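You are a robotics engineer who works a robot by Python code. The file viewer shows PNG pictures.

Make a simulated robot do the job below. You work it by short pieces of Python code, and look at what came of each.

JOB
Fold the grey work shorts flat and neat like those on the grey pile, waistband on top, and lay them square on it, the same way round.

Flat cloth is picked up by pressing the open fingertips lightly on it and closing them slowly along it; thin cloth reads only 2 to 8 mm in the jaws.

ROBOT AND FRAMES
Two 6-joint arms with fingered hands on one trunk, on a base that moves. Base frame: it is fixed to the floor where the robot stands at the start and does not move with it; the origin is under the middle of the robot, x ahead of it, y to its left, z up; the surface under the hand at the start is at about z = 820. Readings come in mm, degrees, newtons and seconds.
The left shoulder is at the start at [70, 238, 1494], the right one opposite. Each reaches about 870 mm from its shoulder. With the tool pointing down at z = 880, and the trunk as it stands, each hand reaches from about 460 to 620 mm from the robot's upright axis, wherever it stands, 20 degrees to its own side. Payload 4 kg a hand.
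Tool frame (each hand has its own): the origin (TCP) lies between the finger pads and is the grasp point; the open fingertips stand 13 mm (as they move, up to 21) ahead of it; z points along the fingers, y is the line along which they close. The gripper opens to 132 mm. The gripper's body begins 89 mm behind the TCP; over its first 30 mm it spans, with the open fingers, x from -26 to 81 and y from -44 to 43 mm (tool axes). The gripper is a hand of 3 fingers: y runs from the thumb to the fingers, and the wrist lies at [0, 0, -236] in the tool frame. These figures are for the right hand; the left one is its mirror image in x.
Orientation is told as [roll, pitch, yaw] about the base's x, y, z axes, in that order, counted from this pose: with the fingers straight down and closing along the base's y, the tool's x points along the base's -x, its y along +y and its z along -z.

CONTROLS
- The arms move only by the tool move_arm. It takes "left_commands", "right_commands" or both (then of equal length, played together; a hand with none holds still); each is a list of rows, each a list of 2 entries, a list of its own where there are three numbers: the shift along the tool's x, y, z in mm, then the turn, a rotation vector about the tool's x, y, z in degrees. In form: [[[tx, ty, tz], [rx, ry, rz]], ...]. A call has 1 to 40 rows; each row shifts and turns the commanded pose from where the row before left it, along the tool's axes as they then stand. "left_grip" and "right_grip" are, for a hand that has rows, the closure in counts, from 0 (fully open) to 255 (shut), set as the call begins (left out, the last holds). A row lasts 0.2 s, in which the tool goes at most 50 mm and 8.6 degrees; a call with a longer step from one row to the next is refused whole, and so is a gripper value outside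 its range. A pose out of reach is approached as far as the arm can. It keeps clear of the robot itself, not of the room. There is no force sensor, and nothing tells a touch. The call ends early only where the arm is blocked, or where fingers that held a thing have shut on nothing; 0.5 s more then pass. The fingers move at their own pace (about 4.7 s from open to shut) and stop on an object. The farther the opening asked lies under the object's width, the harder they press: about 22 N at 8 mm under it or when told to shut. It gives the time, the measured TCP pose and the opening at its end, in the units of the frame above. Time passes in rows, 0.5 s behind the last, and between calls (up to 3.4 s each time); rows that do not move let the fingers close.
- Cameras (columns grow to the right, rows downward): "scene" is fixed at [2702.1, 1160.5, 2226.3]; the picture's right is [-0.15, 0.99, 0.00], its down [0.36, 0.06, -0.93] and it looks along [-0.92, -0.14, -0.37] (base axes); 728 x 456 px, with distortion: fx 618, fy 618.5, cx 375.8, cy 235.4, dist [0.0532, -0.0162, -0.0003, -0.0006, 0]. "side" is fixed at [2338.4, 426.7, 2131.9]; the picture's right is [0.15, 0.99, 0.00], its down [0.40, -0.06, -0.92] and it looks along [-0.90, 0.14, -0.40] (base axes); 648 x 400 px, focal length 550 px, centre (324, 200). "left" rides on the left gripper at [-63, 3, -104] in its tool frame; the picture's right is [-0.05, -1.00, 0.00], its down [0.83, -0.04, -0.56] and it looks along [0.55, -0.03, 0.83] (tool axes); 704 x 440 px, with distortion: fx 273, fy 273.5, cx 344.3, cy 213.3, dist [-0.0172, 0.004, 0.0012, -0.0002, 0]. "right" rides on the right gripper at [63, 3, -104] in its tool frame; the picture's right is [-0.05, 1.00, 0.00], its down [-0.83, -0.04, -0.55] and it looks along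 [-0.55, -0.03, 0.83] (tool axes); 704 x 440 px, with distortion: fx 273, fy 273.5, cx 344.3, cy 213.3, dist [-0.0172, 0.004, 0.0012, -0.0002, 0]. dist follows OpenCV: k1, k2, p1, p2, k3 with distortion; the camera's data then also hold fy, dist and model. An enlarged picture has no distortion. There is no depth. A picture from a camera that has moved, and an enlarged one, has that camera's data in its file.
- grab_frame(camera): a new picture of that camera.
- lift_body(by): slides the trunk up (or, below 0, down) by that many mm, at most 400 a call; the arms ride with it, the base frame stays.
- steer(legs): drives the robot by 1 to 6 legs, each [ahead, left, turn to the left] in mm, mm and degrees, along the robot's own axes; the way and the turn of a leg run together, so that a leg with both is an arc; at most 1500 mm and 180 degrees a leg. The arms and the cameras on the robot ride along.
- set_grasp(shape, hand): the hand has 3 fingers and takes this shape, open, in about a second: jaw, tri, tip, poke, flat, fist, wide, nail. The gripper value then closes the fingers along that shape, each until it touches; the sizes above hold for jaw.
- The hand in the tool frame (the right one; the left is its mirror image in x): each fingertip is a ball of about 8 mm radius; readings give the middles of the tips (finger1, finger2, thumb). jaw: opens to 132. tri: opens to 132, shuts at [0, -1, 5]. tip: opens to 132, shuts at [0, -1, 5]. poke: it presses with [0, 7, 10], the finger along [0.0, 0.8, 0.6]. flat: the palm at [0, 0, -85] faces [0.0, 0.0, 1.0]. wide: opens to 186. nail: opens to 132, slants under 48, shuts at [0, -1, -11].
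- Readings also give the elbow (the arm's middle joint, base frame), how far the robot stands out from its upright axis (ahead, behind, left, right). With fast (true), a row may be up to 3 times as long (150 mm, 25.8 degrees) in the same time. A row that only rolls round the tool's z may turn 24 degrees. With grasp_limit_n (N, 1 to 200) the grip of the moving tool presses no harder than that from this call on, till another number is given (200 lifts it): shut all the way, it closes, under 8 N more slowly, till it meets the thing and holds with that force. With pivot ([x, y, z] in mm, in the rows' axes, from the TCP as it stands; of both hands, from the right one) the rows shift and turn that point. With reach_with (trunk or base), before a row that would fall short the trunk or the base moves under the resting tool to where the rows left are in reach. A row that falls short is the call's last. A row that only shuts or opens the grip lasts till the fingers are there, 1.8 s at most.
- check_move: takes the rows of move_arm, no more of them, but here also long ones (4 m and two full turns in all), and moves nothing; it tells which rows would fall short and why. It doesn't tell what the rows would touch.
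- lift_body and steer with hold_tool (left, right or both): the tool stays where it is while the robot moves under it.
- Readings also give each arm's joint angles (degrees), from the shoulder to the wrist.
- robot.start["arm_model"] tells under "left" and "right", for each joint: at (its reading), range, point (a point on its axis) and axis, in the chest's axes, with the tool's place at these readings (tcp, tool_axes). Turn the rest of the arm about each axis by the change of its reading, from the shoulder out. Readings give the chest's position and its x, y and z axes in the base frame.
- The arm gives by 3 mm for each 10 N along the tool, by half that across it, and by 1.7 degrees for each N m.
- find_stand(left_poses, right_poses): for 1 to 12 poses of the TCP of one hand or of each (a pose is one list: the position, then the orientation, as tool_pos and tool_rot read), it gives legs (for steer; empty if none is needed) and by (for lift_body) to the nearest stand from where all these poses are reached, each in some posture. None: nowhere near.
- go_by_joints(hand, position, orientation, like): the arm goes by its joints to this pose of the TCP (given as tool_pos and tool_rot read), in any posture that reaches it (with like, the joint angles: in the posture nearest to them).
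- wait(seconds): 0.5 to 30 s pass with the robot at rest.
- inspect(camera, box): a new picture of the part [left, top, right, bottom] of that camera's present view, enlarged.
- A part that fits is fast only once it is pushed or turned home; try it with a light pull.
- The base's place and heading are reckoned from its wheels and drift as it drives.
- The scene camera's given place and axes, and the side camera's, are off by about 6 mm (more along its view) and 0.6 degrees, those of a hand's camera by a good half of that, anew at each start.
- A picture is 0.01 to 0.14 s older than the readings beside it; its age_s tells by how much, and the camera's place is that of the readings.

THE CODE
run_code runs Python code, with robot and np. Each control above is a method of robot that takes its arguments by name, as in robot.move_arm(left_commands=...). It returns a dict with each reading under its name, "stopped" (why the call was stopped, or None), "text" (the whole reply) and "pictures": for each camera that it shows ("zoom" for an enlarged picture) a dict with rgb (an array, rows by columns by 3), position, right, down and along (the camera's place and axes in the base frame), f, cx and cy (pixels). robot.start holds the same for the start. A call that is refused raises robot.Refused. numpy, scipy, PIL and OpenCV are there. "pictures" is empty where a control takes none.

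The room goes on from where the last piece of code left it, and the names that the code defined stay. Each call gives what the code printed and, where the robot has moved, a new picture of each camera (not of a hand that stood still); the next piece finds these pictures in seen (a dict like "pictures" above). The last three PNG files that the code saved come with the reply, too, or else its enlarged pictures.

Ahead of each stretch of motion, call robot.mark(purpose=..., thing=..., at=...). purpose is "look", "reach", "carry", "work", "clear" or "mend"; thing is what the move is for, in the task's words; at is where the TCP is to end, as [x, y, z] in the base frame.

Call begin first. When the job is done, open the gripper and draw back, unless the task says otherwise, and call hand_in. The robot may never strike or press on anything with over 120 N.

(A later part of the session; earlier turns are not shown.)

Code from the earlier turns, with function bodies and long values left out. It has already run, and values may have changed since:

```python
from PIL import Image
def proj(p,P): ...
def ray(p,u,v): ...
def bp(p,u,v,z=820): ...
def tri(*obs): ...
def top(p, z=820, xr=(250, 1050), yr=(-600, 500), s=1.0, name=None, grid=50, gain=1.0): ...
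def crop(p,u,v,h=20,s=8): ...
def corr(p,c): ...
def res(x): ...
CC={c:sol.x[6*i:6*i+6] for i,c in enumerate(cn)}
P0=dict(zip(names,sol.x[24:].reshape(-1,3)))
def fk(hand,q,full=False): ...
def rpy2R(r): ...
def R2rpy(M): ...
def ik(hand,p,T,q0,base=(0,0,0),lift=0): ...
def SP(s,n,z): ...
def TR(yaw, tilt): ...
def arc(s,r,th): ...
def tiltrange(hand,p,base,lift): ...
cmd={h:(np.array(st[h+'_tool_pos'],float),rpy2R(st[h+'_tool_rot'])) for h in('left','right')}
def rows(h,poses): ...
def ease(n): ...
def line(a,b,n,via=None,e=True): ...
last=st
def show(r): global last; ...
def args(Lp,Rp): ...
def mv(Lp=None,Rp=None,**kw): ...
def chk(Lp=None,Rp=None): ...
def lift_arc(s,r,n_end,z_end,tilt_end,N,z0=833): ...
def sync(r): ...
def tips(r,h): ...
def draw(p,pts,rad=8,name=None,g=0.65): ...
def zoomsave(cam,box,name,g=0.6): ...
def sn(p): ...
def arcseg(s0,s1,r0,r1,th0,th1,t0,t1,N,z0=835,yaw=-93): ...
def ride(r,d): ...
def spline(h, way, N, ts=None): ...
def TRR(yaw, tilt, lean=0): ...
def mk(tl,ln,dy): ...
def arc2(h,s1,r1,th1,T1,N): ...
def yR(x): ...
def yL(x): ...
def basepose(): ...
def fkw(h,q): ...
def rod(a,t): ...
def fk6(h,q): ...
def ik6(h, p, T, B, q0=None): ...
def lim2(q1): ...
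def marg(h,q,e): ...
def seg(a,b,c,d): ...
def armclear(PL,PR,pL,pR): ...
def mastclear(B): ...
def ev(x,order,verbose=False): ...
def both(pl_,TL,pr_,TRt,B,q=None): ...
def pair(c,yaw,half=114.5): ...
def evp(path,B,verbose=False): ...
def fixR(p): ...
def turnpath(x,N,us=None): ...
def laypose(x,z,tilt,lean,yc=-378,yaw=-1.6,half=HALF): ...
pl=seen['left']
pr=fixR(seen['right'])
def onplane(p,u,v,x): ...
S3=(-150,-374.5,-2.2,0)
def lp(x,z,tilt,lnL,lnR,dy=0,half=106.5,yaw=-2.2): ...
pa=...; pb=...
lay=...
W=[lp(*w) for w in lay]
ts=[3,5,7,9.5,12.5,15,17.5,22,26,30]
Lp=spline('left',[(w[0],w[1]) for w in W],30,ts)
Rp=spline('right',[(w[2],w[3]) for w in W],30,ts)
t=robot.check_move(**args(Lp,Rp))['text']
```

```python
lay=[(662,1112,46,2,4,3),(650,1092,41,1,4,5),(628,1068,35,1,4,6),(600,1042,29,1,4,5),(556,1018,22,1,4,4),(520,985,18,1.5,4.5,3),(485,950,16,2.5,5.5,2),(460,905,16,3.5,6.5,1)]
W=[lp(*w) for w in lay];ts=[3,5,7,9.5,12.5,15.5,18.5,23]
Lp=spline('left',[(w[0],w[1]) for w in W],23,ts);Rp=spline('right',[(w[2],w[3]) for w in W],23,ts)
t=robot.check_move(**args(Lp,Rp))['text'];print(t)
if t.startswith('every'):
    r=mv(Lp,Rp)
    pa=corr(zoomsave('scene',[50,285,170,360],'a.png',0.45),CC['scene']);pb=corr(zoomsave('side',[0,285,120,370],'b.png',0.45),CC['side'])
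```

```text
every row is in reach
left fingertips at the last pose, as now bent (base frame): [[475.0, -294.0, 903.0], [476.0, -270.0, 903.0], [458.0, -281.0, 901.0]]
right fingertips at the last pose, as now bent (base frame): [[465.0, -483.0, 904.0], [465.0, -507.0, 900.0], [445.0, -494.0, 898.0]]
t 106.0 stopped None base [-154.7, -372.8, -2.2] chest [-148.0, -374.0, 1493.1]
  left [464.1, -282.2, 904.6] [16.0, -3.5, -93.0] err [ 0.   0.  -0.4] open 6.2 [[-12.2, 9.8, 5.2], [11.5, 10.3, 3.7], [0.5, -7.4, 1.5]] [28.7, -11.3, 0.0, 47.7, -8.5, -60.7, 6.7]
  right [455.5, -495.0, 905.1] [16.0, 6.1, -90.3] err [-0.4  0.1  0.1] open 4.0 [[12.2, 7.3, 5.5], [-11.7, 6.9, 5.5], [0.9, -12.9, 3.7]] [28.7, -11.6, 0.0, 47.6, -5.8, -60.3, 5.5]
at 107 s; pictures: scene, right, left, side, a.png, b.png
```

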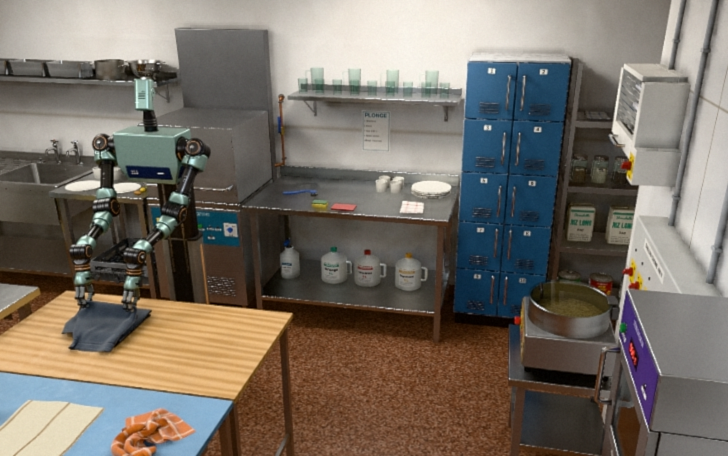

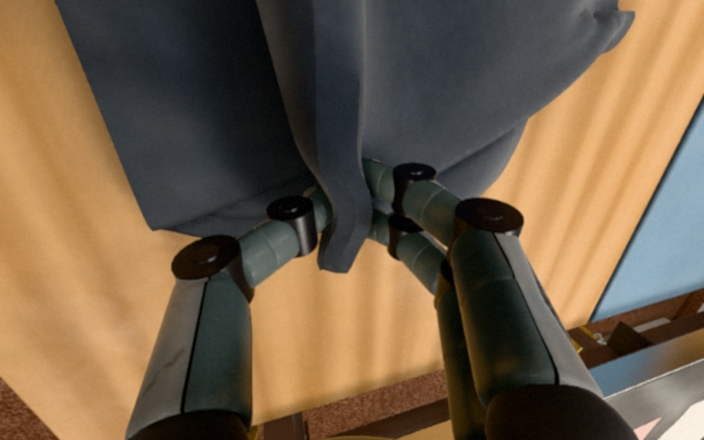

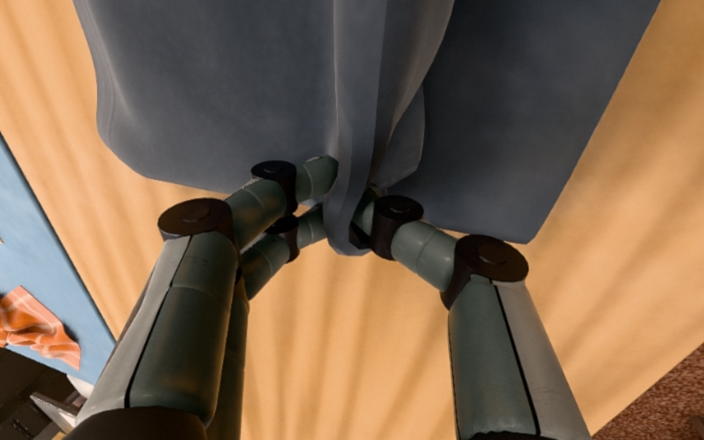

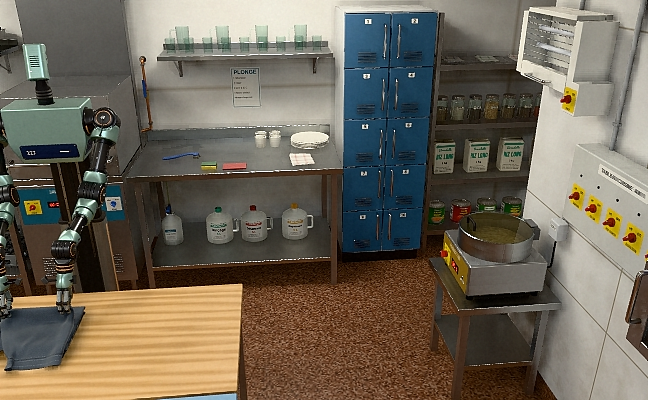

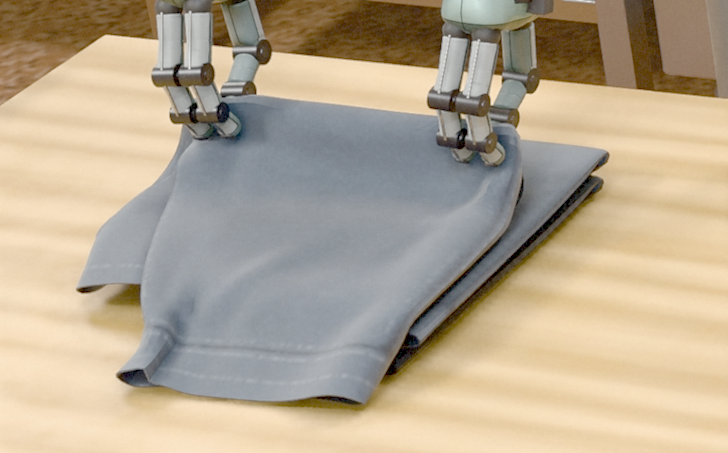

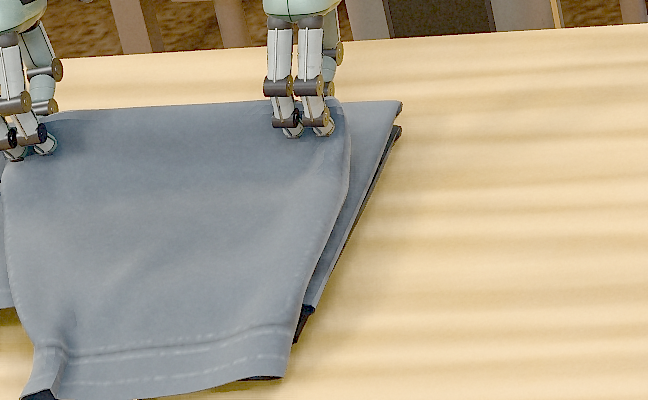

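```python
pl=seen['left'];pr=fixR(seen['right'])
print('waist left',tri((pa,366,403),(pb,285,377)),bp(pa,366,403,826).round())
print('waist right',tri((pa,120,377),(pb,23,398)),bp(pa,120,377,828).round())
print('hem outer',bp(pa,78,290,828).round(),bp(pa,140,283,828).round())
print('left edge',tri((pa,410,325),(pb,303,300)),tri((pa,500,232),(pb,335,232)))
print('pile fl by left cam',bp(pl,529,243,844).round(1),' fr by right cam',bp(pr,151,229,845).round(1),'scene',P0['pfl'].round(),P0['pfr'].round())
print('pile now in scene',tri((pa,608,153),(pb,402,101)),tri((pa,419,338),(pb,314,306)))
top(pa,z=850,xr=(300,780),yr=(-620,-160),s=1.8,name='t0.png',gain=1.6);
```

```text
waist left (array([ 690.8, -246.9,  825. ]), [0.2, 0.2]) [ 692. -246.  826.]
waist right (array([ 689.5, -429.5,  826.7]), [0.4, 0.4]) [ 692. -428.  828.]
hem outer [ 591. -527.  828.] [ 575. -489.  828.]
left edge (array([ 632.7, -244.4,  850.8]), [1.3, 1.3]) (array([ 522.9, -245.1,  847.9]), [15.2, 15.2])
pile fl by left cam [ 361.3 -241.6  844. ]  fr by right cam [ 348.9 -515.   845. ] scene [ 367. -237.  846.] [ 359. -504.  846.]
pile now in scene (array([ 368.8, -234. ,  847. ]), [0.4, 0.4]) (array([ 632.6, -238.4,  842.5]), [0.1, 0.1])
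at 107 s; pictures: t0.png
```

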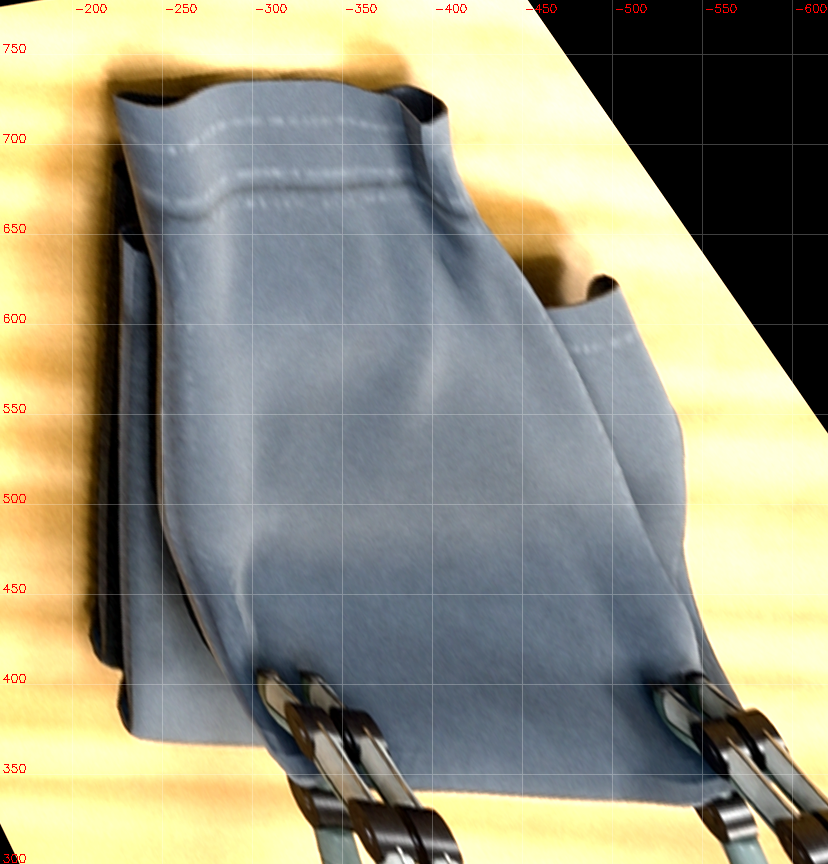

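```python
r=robot.steer(legs=[[-66,4,0]]);sync(r)
pa=corr(zoomsave('scene',[50,285,170,360],'a.png',0.45),CC['scene']);pb=corr(zoomsave('side',[0,285,120,370],'b.png',0.45),CC['side'])
top(pa,z=850,xr=(300,780),yr=(-620,-160),s=1.8,name='t0.png',gain=1.6);
```

```text
t 111.7 stopped None base [-217.1, -368.9, -2.3] chest [-219.9, -367.1, 1493.1]
  left [394.1, -275.7, 906.5] [16.2, -3.5, -93.0] err [0. 0. 0.] open 6.2 [[-12.2, 9.8, 5.2], [11.5, 10.3, 3.7], [0.5, -7.4, 1.5]] [28.6, -11.4, 0.0, 47.7, -8.6, -60.6, 6.7]
  right [386.0, -488.2, 908.0] [16.2, 6.1, -90.3] err [0. 0. 0.] open 4.0 [[12.2, 7.3, 5.5], [-11.7, 6.9, 5.5], [0.9, -12.9, 3.7]] [28.7, -11.7, 0.0, 47.6, -5.9, -60.4, 5.5]
at 112 s; pictures: scene, right, left, side, a.png, b.png, t0.png
```

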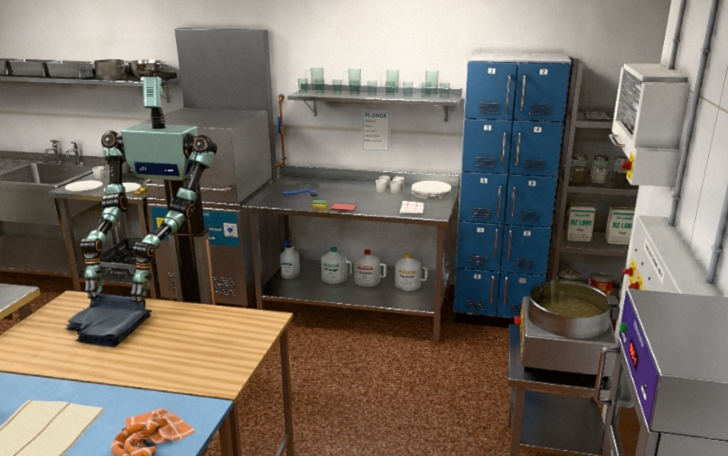

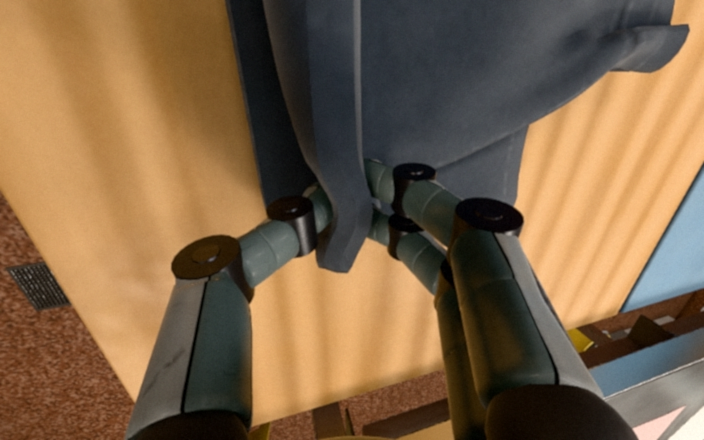

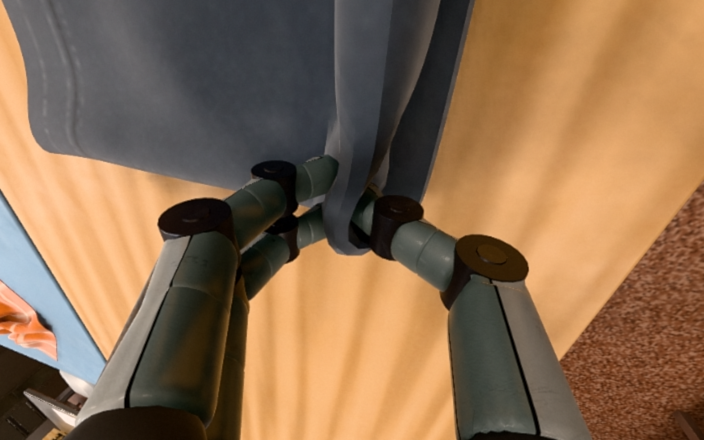

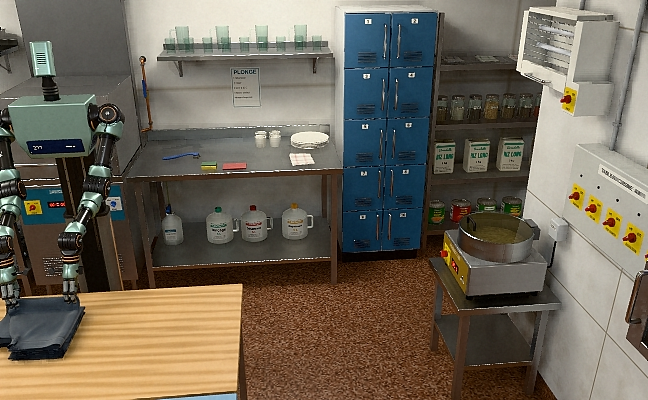

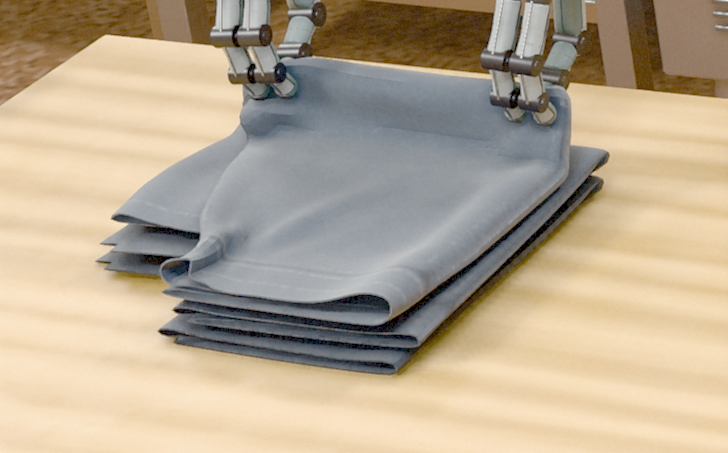

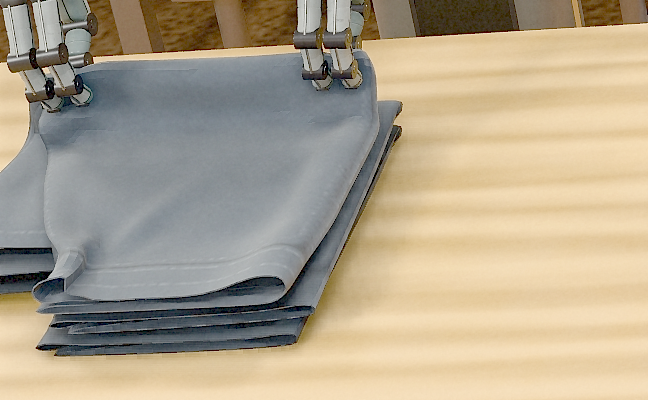

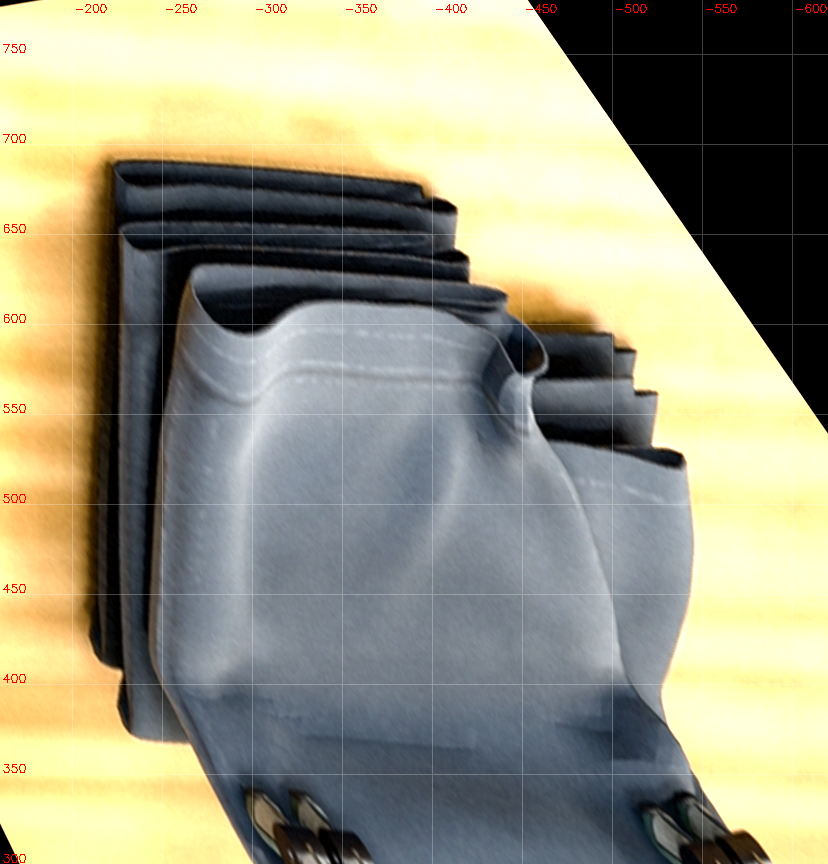

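```python
print('waist left (fold loop outer)',tri((pa,391,313),(pb,286,290)),'loop top',tri((pa,365,294),(pb,262,276)),'bottom',tri((pa,375,325),(pb,272,302)))
print('lower waist right corner',tri((pa,164,292),(pb,37,311)),'curl outer',tri((pa,160,270),(pb,33,291)),'curl seam',tri((pa,190,261),(pb,62,278)))
print('pile top wl',tri((pa,419,338),(pb,314,306)),'pile wr',tri((pa,174,309),(pb,48,325)))
print('hem outer',bp(pa,111,218,850).round(),bp(pa,111,218,845).round(),tri((pa,111,218),(fixR(seen['right']),517,205)))
print('fingers L',tri((pa,514,114),(pb,322,82)),tri((pa,545,117),(pb,352,80)),tips(last,'left').round(1).tolist())
print('fingers R',tri((pa,284,88),(pb,82,97)),tips(last,'right').round(1).tolist())
print('left edge at bend',tri((pa,569,165),(pb,379,122)),'top',tri((pa,566,92),(pb,370,58)))
pl=seen['left'];pr=fixR(seen['right'])
print('pile fold edge by L',bp(pl,470,0,842).round(),bp(pl,426,192,842).round(),'by R',bp(pr,226,0,842).round(),bp(pr,262,200,842).round())
print('left edge by L',bp(pl,47,151,860).round(),bp(pl,150,176,860).round(),bp(pl,230,193,860).round())
```

```text
waist left (fold loop outer) (array([ 636.9, -253.7,  863.2]), [0.2, 0.2]) loop top (array([ 643.1, -266. ,  881.7]), [0.7, 0.7]) bottom (array([ 640.9, -264.2,  855.6]), [0.4, 0.4])
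lower waist right corner (array([ 616.5, -439.9,  849.6]), [0.3, 0.3]) curl outer (array([ 618.1, -438.1,  868.8]), [0.1, 0.1]) curl seam (array([ 611.4, -418.8,  873.8]), [0.2, 0.2])
pile top wl (array([ 632.6, -238.4,  842.5]), [0.1, 0.1]) pile wr (array([ 616.3, -435. ,  835.9]), [0.5, 0.5])
hem outer [ 527. -539.  850.] [ 519. -545.  845.] (array([ 534.7, -537.3,  857.5]), [4.7, 4.7])
fingers L (array([ 412.7, -278.6,  899.9]), [1.0, 1.0]) (array([ 409.2, -256.2,  897.4]), [0.9, 0.9]) [[404.3, -288.6, 905.0], [405.6, -264.9, 905.1], [387.4, -275.1, 903.0]]
fingers R (array([ 409.4, -465.3,  902.8]), [0.2, 0.2]) [[394.6, -475.8, 906.1], [394.1, -499.5, 903.4], [374.7, -486.5, 901.0]]
left edge at bend (array([ 416.7, -238.9,  860.9]), [0.8, 0.8]) top (array([ 405.2, -239.5,  916.3]), [0.4, 0.4])
pile fold edge by L [ 356. -358.  842.] [ 360. -260.  842.] by R [ 354. -401.  842.] [ 347. -505.  842.]
left edge by L [ 674. -261.  860.] [ 566. -252.  860.] [ 494. -247.  860.]
at 112 s; pictures: none, as the robot has not moved
```

```python
Lp=spline('left',[([376,-274,892],TRR(-91,21,-7.5)),([361,-273,882],TRR(-90,25,-10))],7)
Rp=spline('right',[([375,-487,892],TRR(-91,21,9.5)),([366,-486,882],TRR(-90,25,12))],7)
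t=robot.check_move(**args(Lp,Rp))['text'];print(t)
if t.startswith('every'):
    r=mv(Lp,Rp)
    pa=corr(zoomsave('scene',[50,285,170,360],'a.png',0.45),CC['scene']);pb=corr(zoomsave('side',[0,285,120,370],'b.png',0.45),CC['side'])
```

```text
left hand would fall short: row 4, 5, 6, 7 (row 4: the arm would meet the robot's body; short by 6.0 mm and 2.0 degrees; no clear posture reaches the last pose from here; it does with the base 0.0 mm ahead and -100.0 to the left; it does with the tool turned by [-10.0, -10.0, -3.0] degrees about the base axes; with reach_with the robot looks for a place from which the rows are in reach)
left fingertips at the last pose, as now bent (base frame): [[374.0, -285.0, 882.0], [376.0, -261.0, 879.0], [359.0, -272.0, 875.0]]
right fingertips at the last pose, as now bent (base frame): [[377.0, -473.0, 881.0], [378.0, -497.0, 876.0], [359.0, -485.0, 870.0]]
at 113 s; pictures: scene, side
```

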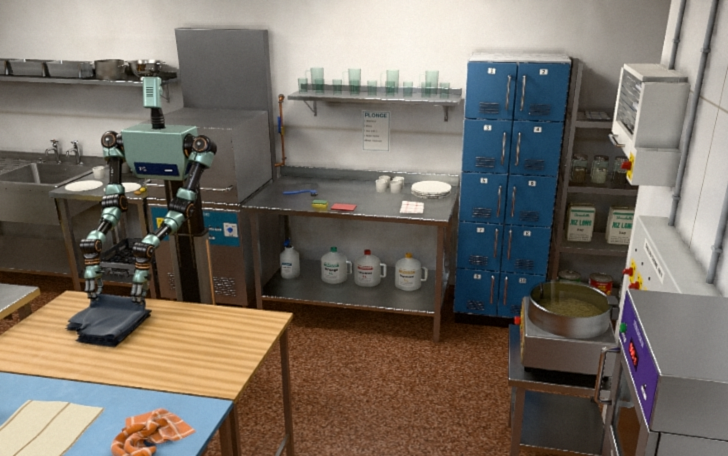

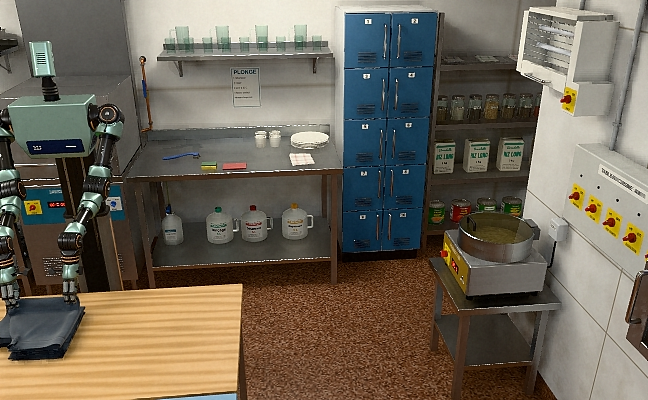

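```python
Lp=spline('left',[([376,-274,892],TRR(-92.5,20,-8.5)),([361,-273,882],TRR(-92.5,24,-12))],7)
Rp=spline('right',[([375,-487,892],TRR(-91,21,9.5)),([366,-486,882],TRR(-90,25,12))],7)
t=robot.check_move(**args(Lp,Rp))['text'];print(t)
if t.startswith('every'):
    r=mv(Lp,Rp)
    pa=corr(zoomsave('scene',[50,285,170,360],'a.png',0.45),CC['scene']);pb=corr(zoomsave('side',[0,285,120,370],'b.png',0.45),CC['side'])
```

```text
every row is in reach
left fingertips at the last pose, as now bent (base frame): [[374.0, -285.0, 882.0], [376.0, -262.0, 878.0], [358.0, -272.0, 875.0]]
right fingertips at the last pose, as now bent (base frame): [[377.0, -473.0, 881.0], [378.0, -497.0, 876.0], [359.0, -485.0, 870.0]]
t 114.7 stopped None base [-216.7, -369.0, -2.3] chest [-214.9, -367.8, 1493.1]
  left [364.1, -273.6, 880.3] [24.3, -10.8, -97.4] err [ 3.1 -0.6 -1.7] open 6.2 [[-12.2, 9.8, 5.2], [11.5, 10.3, 3.7], [0.5, -7.4, 1.5]] [15.7, -8.4, 0.0, 60.4, 4.7, -52.5, -4.6]
  right [369.7, -486.4, 880.4] [25.4, 10.9, -85.0] err [ 3.7 -0.4 -1.6] open 4.0 [[12.2, 7.3, 5.5], [-11.7, 6.9, 5.5], [0.9, -12.9, 3.7]] [18.6, -9.6, 0.0, 55.6, 4.3, -49.7, -5.5]
at 115 s; pictures: scene, right, left, side, a.png, b.png
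```

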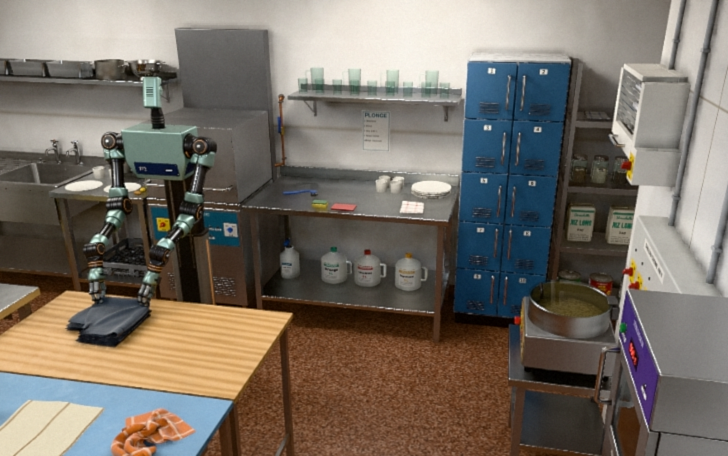

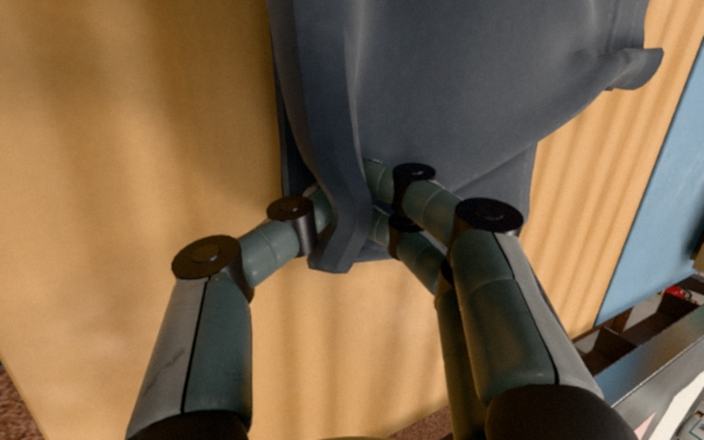

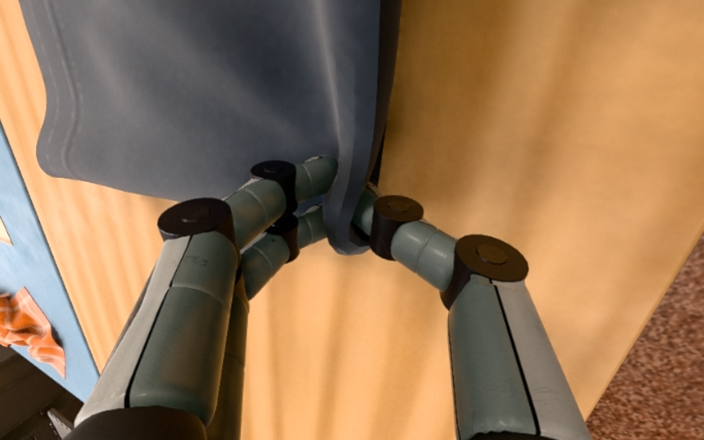

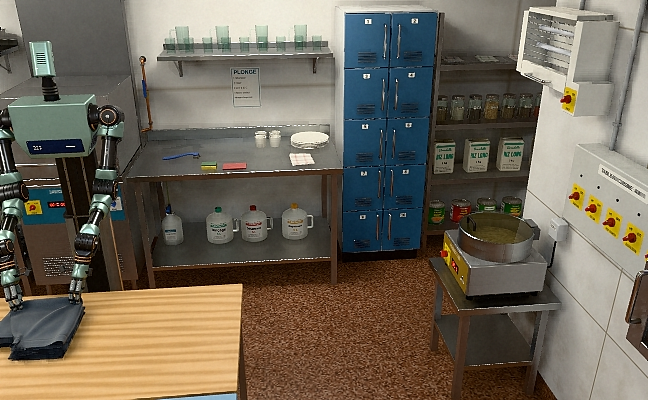

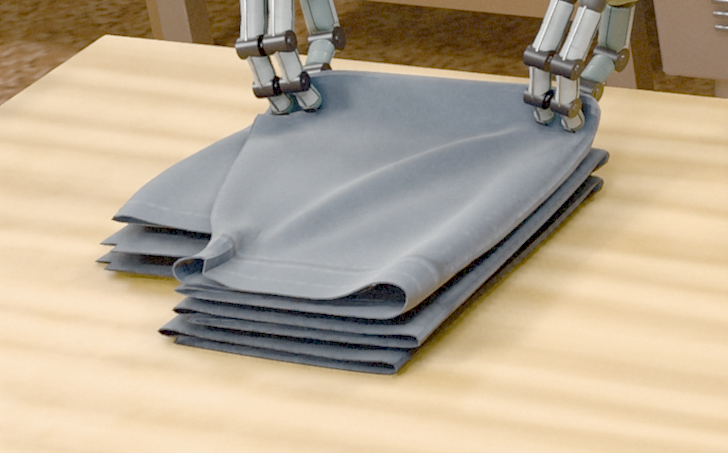

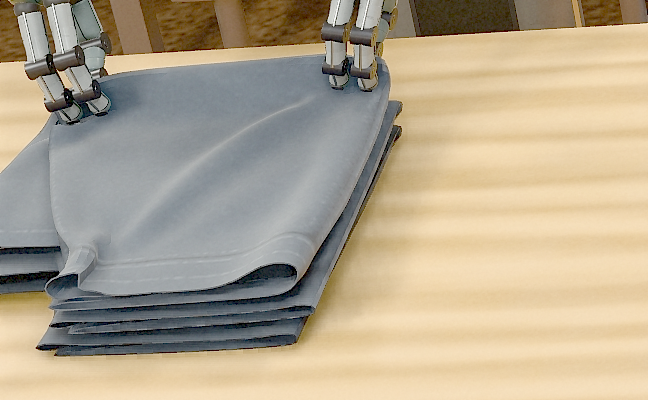

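```python
robot.mark(purpose='clear',thing='folded shorts on the grey pile',at=[300,-520,935])
ts=[5,10,15]
Lp=spline('left',[([356,-273,883],TRR(-92.5,23,-12.5)),([318,-268,885],TRR(-92.5,17,-14)),([298,-240,935],TRR(-92.5,10,-11))],15,ts)
Rp=spline('right',[([361,-486,883],TRR(-90,24,12)),([320,-488,885],TRR(-90,18,14)),([296,-520,935],TRR(-91,10,10))],15,ts)
t=robot.check_move(**args(Lp,Rp))['text'];print(t)
if t.startswith('every'):
    r=mv(Lp,Rp,left_grip=195,right_grip=195)
    pa=corr(zoomsave('scene',[50,285,170,360],'a.png',0.45),CC['scene']);pb=corr(zoomsave('side',[0,285,120,370],'b.png',0.45),CC['side'])
    top(pa,z=858,xr=(300,780),yr=(-620,-160),s=1.8,name='t0.png',gain=1.6);
```

```text
every row is in reach
left fingertips at the last pose, as now bent (base frame): [[311.0, -252.0, 933.0], [313.0, -229.0, 929.0], [295.0, -239.0, 930.0]]
right fingertips at the last pose, as now bent (base frame): [[308.0, -507.0, 931.0], [307.0, -531.0, 927.0], [287.0, -519.0, 927.0]]
t 119.0 stopped None base [-216.7, -369.0, -2.3] chest [-214.8, -367.6, 1493.1]
  left [301.2, -240.3, 933.5] [10.1, -10.9, -94.4] err [ 3.2 -0.3 -1.5] open 32.2 [[-11.8, 23.7, 5.1], [11.9, 24.6, 4.7], [-0.4, -25.2, 4.5]] [10.3, -6.7, 0.0, 81.0, 4.5, -81.4, -1.1]
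  right [298.9, -520.4, 932.5] [9.9, 9.9, -89.0] err [ 2.9 -0.4 -2.5] open 29.4 [[12.0, 22.8, 4.8], [-12.9, 23.2, 4.3], [0.2, -24.8, 3.9]] [12.1, -8.5, 0.0, 78.3, 1.7, -80.8, -1.2]
at 119 s; pictures: scene, right, left, side, a.png, b.png, t0.png
```

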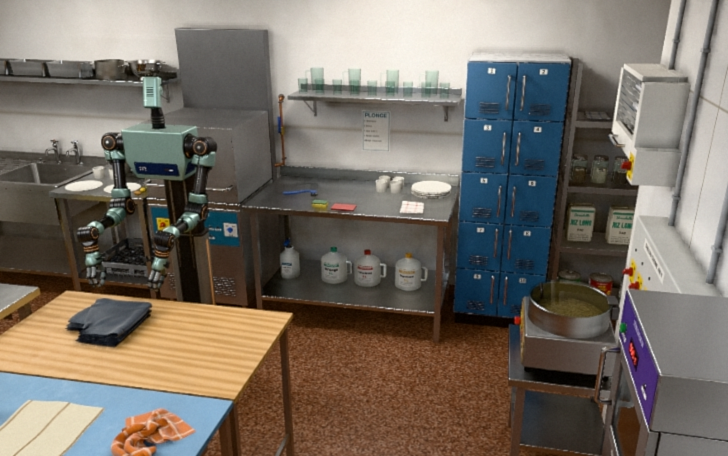

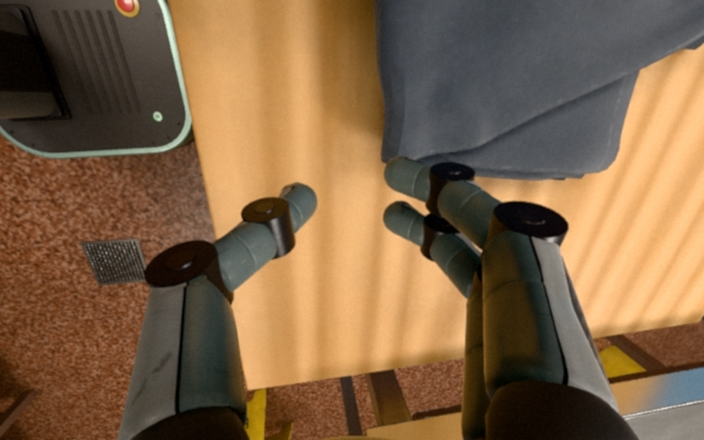

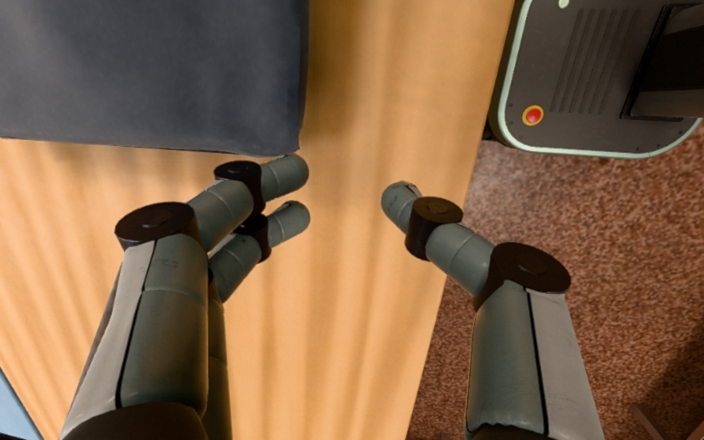

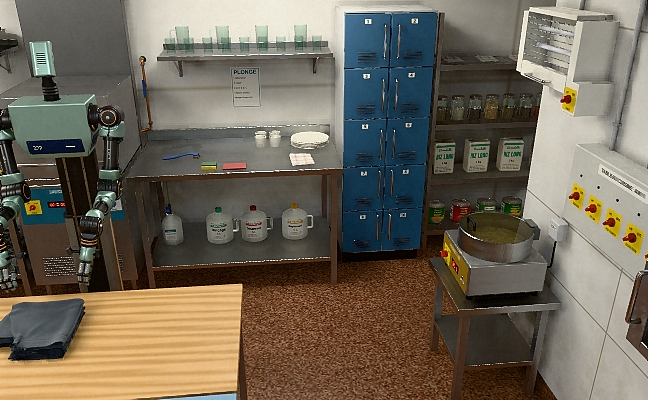

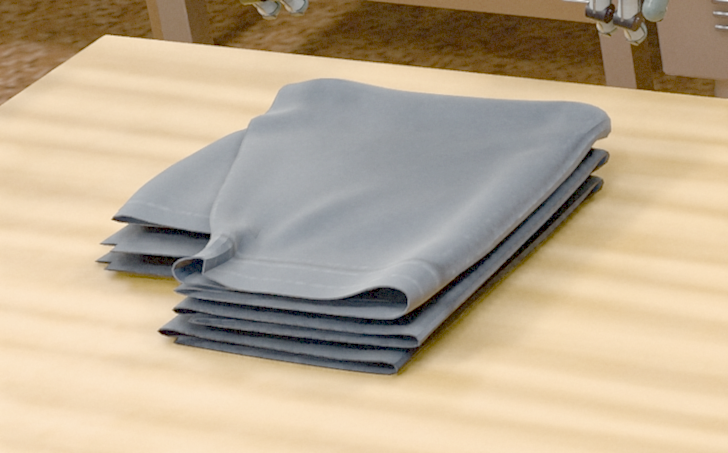

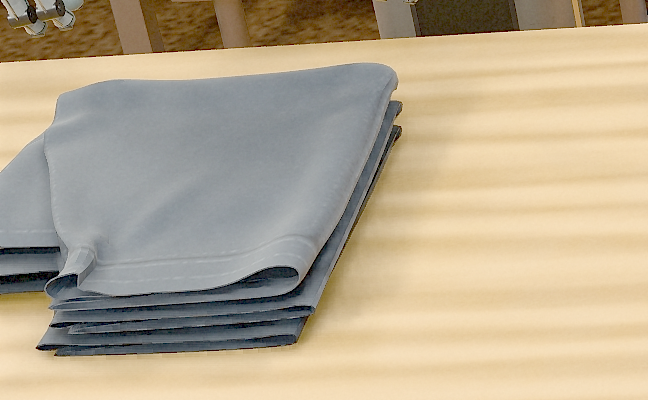

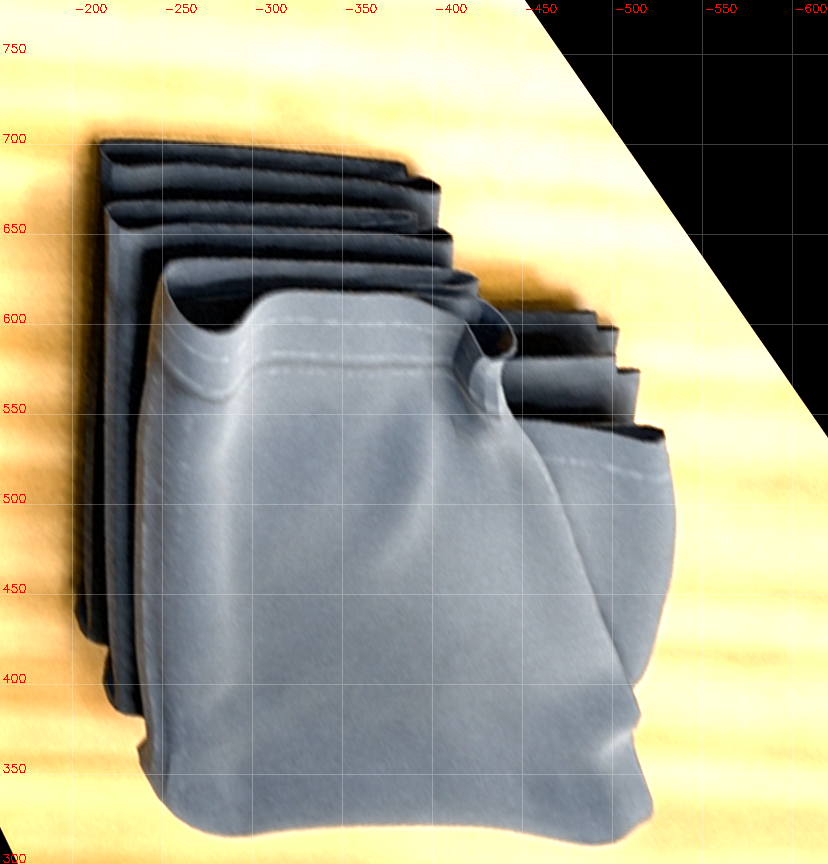

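```python
print('loop outer',tri((pa,408,305),(pb,301,280)),'loop top',tri((pa,383,287),(pb,277,264)),'bottom',tri((pa,392,319),(pb,288,294)))
print('waist mid',tri((pa,300,299),(pb,170,295)))
print('curl outer',tri((pa,172,268),(pb,45,288)),'seam',tri((pa,203,258),(pb,78,274)),'lower corner',tri((pa,175,290),(pb,49,308)),'curl inner end',tri((pa,222,234),(pb,88,247)))
print('fold left',tri((pa,611,124),(pb,398,78)),'fold right',tri((pa,283,87),(pb,59,96)))
pl=seen['left'];pr=fixR(seen['right'])
print('fold left by L',tri((pa,611,124),(pl,297,152)),'fold right by R',tri((pa,283,87),(pr,384,160)))
zl=zoomsave('left',[0,0,352,220],'a.png',0.45);zr=zoomsave('right',[352,0,704,220],'b.png',0.45);zs=zoomsave('scene',[66,318,130,352],'c.png',0.45)
```

```text
loop outer (array([ 631.4, -243.6,  867.2]), [0.3, 0.3]) loop top (array([ 632.8, -258.1,  882.8]), [1.4, 1.4]) bottom (array([ 637.8, -252.8,  859.5]), [0.2, 0.2])
waist mid (array([ 589.8, -355.7,  835. ]), [1.7, 1.7])
curl outer (array([ 617. , -429.7,  870.2]), [0.3, 0.3]) seam (array([ 617.4, -404. ,  880.8]), [0.4, 0.4]) lower corner (array([ 617.8, -430.2,  852.6]), [0.6, 0.6]) curl inner end (array([ 592.6, -404. ,  886.3]), [0.1, 0.1])
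fold left (array([ 353.2, -238.2,  861.8]), [0.9, 0.9]) fold right (array([ 344.4, -512.6,  865. ]), [0.7, 0.7])
fold left by L (array([ 346.2, -246.1,  857.8]), [3.6, 3.6]) fold right by R (array([ 335.4, -519. ,  860.7]), [0.4, 0.4])
at 119 s; pictures: a.png, b.png, c.png
```

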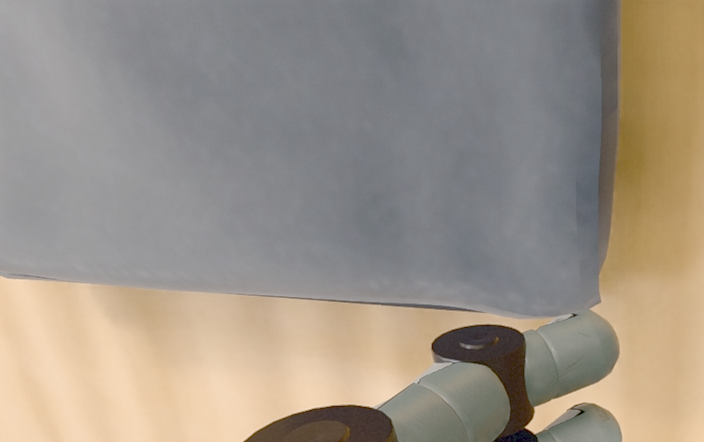

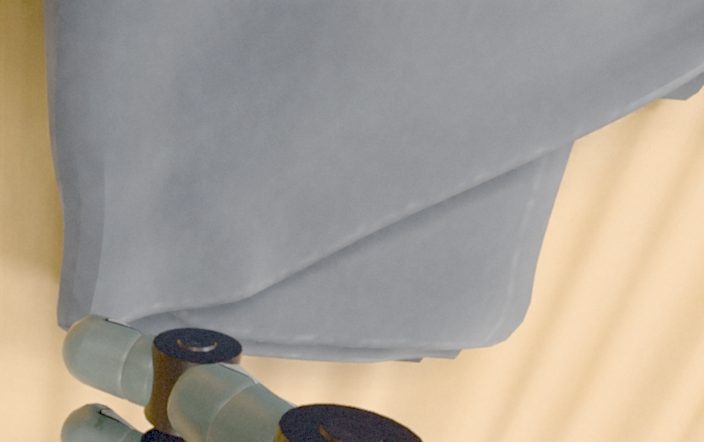

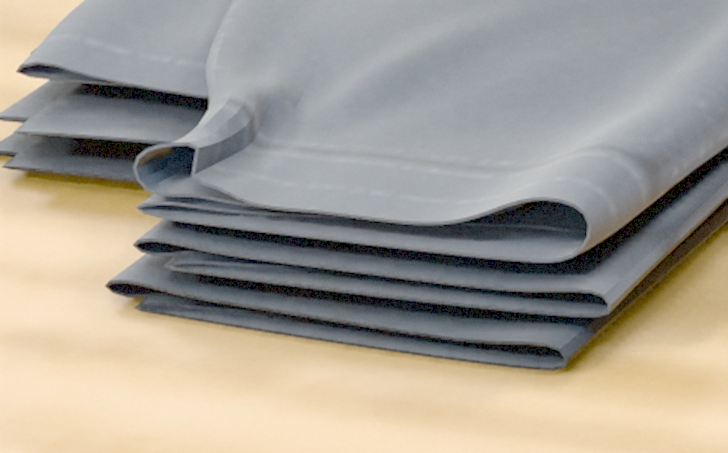

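```python
B=(52,-342,-2.3,0)
for nm,h,P,T,q0 in[('R0','right',[594,-385,866],TRR(-182,0,0),[45,-10,30,0,-70,90]),('R1','right',[594,-412,866],TRR(-182,0,0),[45,-10,30,0,-70,90]),('Rh','right',[594,-395,915],TRR(-182,0,0),[45,-10,30,0,-70,90]),('Rl','right',[594,-385,866],TRR(-182,0,5),[45,-10,30,0,-70,90]),('L','left',[548,-266,866],TRR(-92,0,-13),[30,-10,50,0,-70,0]),('Lh','left',[548,-260,925],TRR(-92,0,-16),[30,-10,50,0,-70,0])]:
    for B in[(52,-342,-2.3,0),(62,-325,-2.3,0)]:
        q,e,PP=ik6(h,np.array(P,float),T,B,q0);print(nm,B,q.round(),round(marg(h,q,e),1),PP[4].round())
```

```text
R0 (52, -342, -2.3, 0) [ 47. -19.   6. -16. -56. 114.] -27.5 [ 579. -398. 1113.]
R0 (62, -325, -2.3, 0) [ 40. -18.  19. -16. -61. 110.] -10.3 [ 592. -387. 1104.]
R1 (52, -342, -2.3, 0) [ 38. -17.  24. -15. -64. 108.] -15.0 [ 587. -417. 1107.]
R1 (62, -325, -2.3, 0) [ 38. -16.  23. -14. -63. 106.] -3.0 [ 594. -412. 1102.]
Rh (52, -342, -2.3, 0) [ 35. -20.  36. -17. -74. 107.] -12.8 [ 594. -395. 1151.]
Rh (62, -325, -2.3, 0) [ 30. -20.  45. -17. -77. 104.] -13.2 [ 594. -395. 1151.]
Rl (52, -342, -2.3, 0) [ 45. -20.   8. -19. -51. 115.] -7.7 [ 572. -385. 1102.]
Rl (62, -325, -2.3, 0) [ 32. -19.  32. -20. -61. 108.] -11.8 [ 573. -384. 1102.]
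L (52, -342, -2.3, 0) [ 19. -10.  56.   4. -74.   2.] 1.9 [ 550. -213. 1096.]
L (62, -325, -2.3, 0) [ 17. -12.  57.   2. -74.   3.] -3.0 [ 550. -213. 1096.]
Lh (52, -342, -2.3, 0) [ 15.  -9.  72.   7. -86.   2.] 1.8 [ 550. -195. 1152.]
Lh (62, -325, -2.3, 0) [ 13. -12.  73.   5. -86.   3.] -3.7 [ 550. -195. 1152.]
at 119 s; pictures: none, as the robot has not moved
```

```python
res_=[]
for bx in(-20,0,20,40,60):
  for by in(-350,-335,-320):
    for lf in(0,-60,-120):
      B=(bx,by,-2.3,lf);m=[]
      for h,P,T,q0 in[('right',[592,-385,868],TRR(-92,4,20),[45,-10,30,0,-70,0]),('right',[592,-455,868],TRR(-92,4,14),[45,-10,30,0,-70,0]),('right',[585,-400,915],TRR(-92,4,20),[45,-10,30,0,-70,0]),('left',[555,-266,868],TRR(-92,0,-16),[30,-10,50,0,-70,0]),('left',[555,-255,915],TRR(-92,0,-18),[30,-10,50,0,-70,0])]:
        q,e,PP=ik6(h,np.array(P,float),T,B,q0);m.append(marg(h,q,e))
      res_.append((round(min(m),1),B,np.round(m,1).tolist()))
for x in sorted(res_,reverse=True)[:6]:print(x)
print([x for x in sorted(res_,reverse=True) if x[1][3]==0][:3])
```

```text
(np.float64(5.2), (0, -320, -2.3, -60), [7.9, 12.0, 5.3, 5.2, 6.4])
(np.float64(5.1), (-20, -320, -2.3, -120), [6.7, 14.9, 5.8, 5.1, 7.5])
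(np.float64(2.9), (40, -320, -2.3, 0), [5.5, 10.5, 2.9, 3.3, 3.5])
(np.float64(2.7), (-20, -335, -2.3, -120), [4.4, 12.0, 2.7, 8.1, 10.9])
(np.float64(2.4), (0, -335, -2.3, -60), [6.1, 11.4, 2.4, 8.0, 9.7])
(np.float64(1.7), (20, -320, -2.3, -60), [3.7, 11.9, 2.0, 1.7, 3.2])
[(np.float64(2.9), (40, -320, -2.3, 0), [5.5, 10.5, 2.9, 3.3, 3.5]), (np.float64(0.0), (40, -335, -2.3, 0), [3.7, 9.9, 0.0, 6.0, 6.7]), (np.float64(-0.2), (60, -320, -2.3, 0), [2.6, 10.4, -0.2, -0.0, 0.4])]
at 119 s; pictures: none, as the robot has not moved
```

```python
robot.mark(purpose='reach',thing='waistband of the folded shorts, to smooth it flat',at=[592,-385,868])
r=robot.steer(legs=[[253,58,0]]);sync(r)
Lp=line(cmd['left'],(np.array([552.,-262,912]),TRR(-92,0,-19)),11);Rp=line(cmd['right'],(np.array([588.,-388,908]),TRR(-92,4,23)),11)
t=robot.check_move(**args(Lp,Rp))['text'];print(t)
if t.startswith('every'):
    r=mv(Lp,Rp,left_grip=70,right_grip=228)
    pa=corr(zoomsave('scene',[50,285,170,360],'a.png',0.45),CC['scene']);pb=corr(zoomsave('side',[0,285,120,370],'b.png',0.45),CC['side'])
```

```text
t 121.5 stopped None base [31.9, -317.9, -1.8] chest [39.0, -318.1, 1493.1]
  left [554.0, -188.8, 932.8] [9.8, -11.0, -94.2] err [0. 0. 0.] open 32.2 [[-11.8, 23.7, 5.1], [11.9, 24.6, 4.7], [-0.4, -25.2, 4.5]] [10.5, -6.6, 0.0, 80.8, 4.6, -81.6, -1.1]
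  right [553.2, -468.6, 932.0] [9.8, 9.8, -88.8] err [0. 0. 0.] open 29.4 [[12.0, 22.8, 4.8], [-12.9, 23.2, 4.3], [0.2, -24.8, 3.9]] [12.3, -8.6, 0.0, 78.2, 1.7, -80.8, -1.2]
left hand would fall short: row 9, 10, 11 (row 9: the arm would meet the robot's body; short by 6.0 mm and 1.0 degrees; no clear posture reaches the last pose from here; it does with the base 0.0 mm ahead and -100.0 to the left; it does with the tool turned by [-11.0, -10.0, 3.0] degrees about the base axes; with reach_with the robot looks for a place from which the rows are in reach)
left fingertips at the last pose, as now bent (base frame): [[574.0, -275.0, 912.0], [575.0, -252.0, 904.0], [526.0, -262.0, 909.0]]
right fingertips at the last pose, as now bent (base frame): [[610.0, -376.0, 911.0], [610.0, -398.0, 901.0], [563.0, -386.0, 904.0]]
at 121 s; pictures: scene, right, left, side
```

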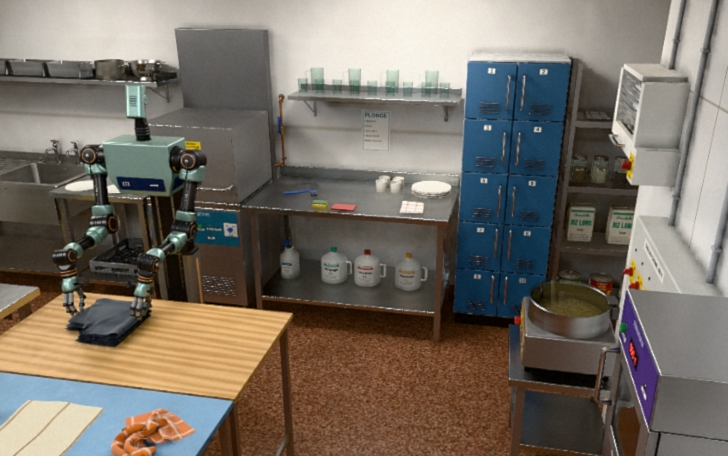

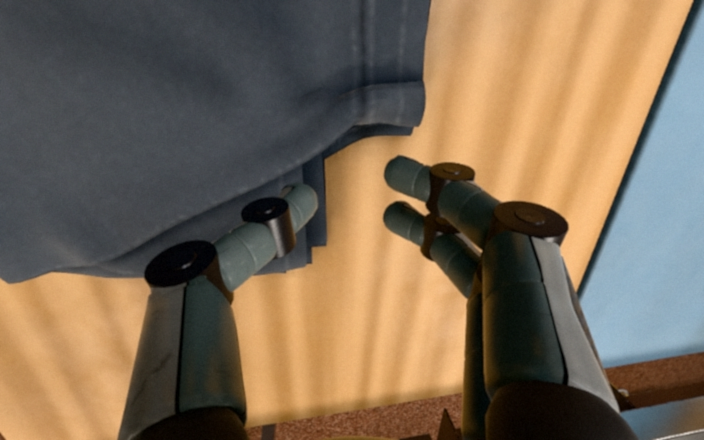

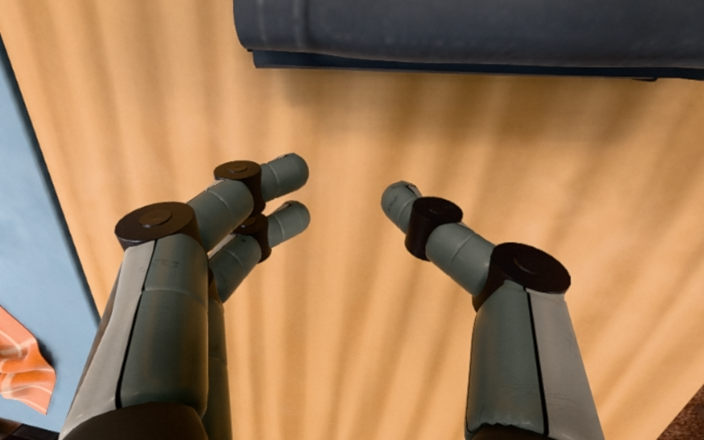

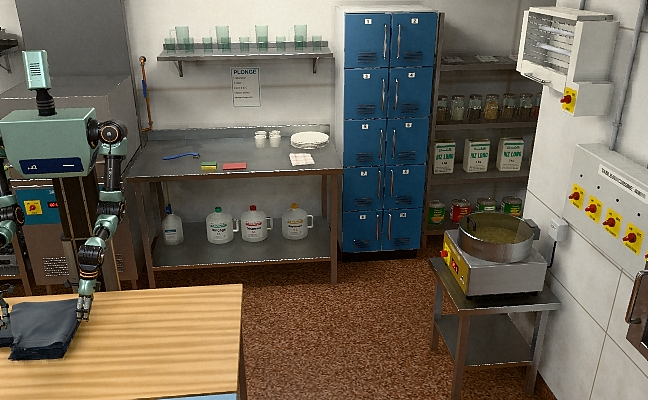

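```python
pl=seen['left'];pr=fixR(seen['right'])
zr=fixR(zoomsave('right',[280,20,480,170],'a.png',0.45))
print('pile wl',bp(pl,255,67,826).round(1),'loop end',bp(pl,240,42,866).round(1),'loop edge',bp(pl,400,56,862).round(1),bp(pl,600,65,860).round(1))
print('curl seam end',bp(pr,418,82,878).round(1),'curl seam start',bp(pr,350,91,872).round(1),'outer',bp(pr,421,125,864).round(1),'lower corner',bp(pr,411,134,851).round(1),'waist edge',bp(pr,430,5,853).round(1))
```

```text
pile wl [ 640.8 -255.1  826. ] loop end [ 629.9 -264.4  866. ] loop edge [ 533.4 -256.1  862. ] [ 426.2 -251.7  860. ]
curl seam end [ 605.6 -420.2  878. ] curl seam start [ 566.6 -422.6  872. ] outer [ 614.5 -445.8  864. ] lower corner [ 612.7 -453.   851. ] waist edge [ 621.9 -377.3  853. ]
at 121 s; pictures: a.png
```

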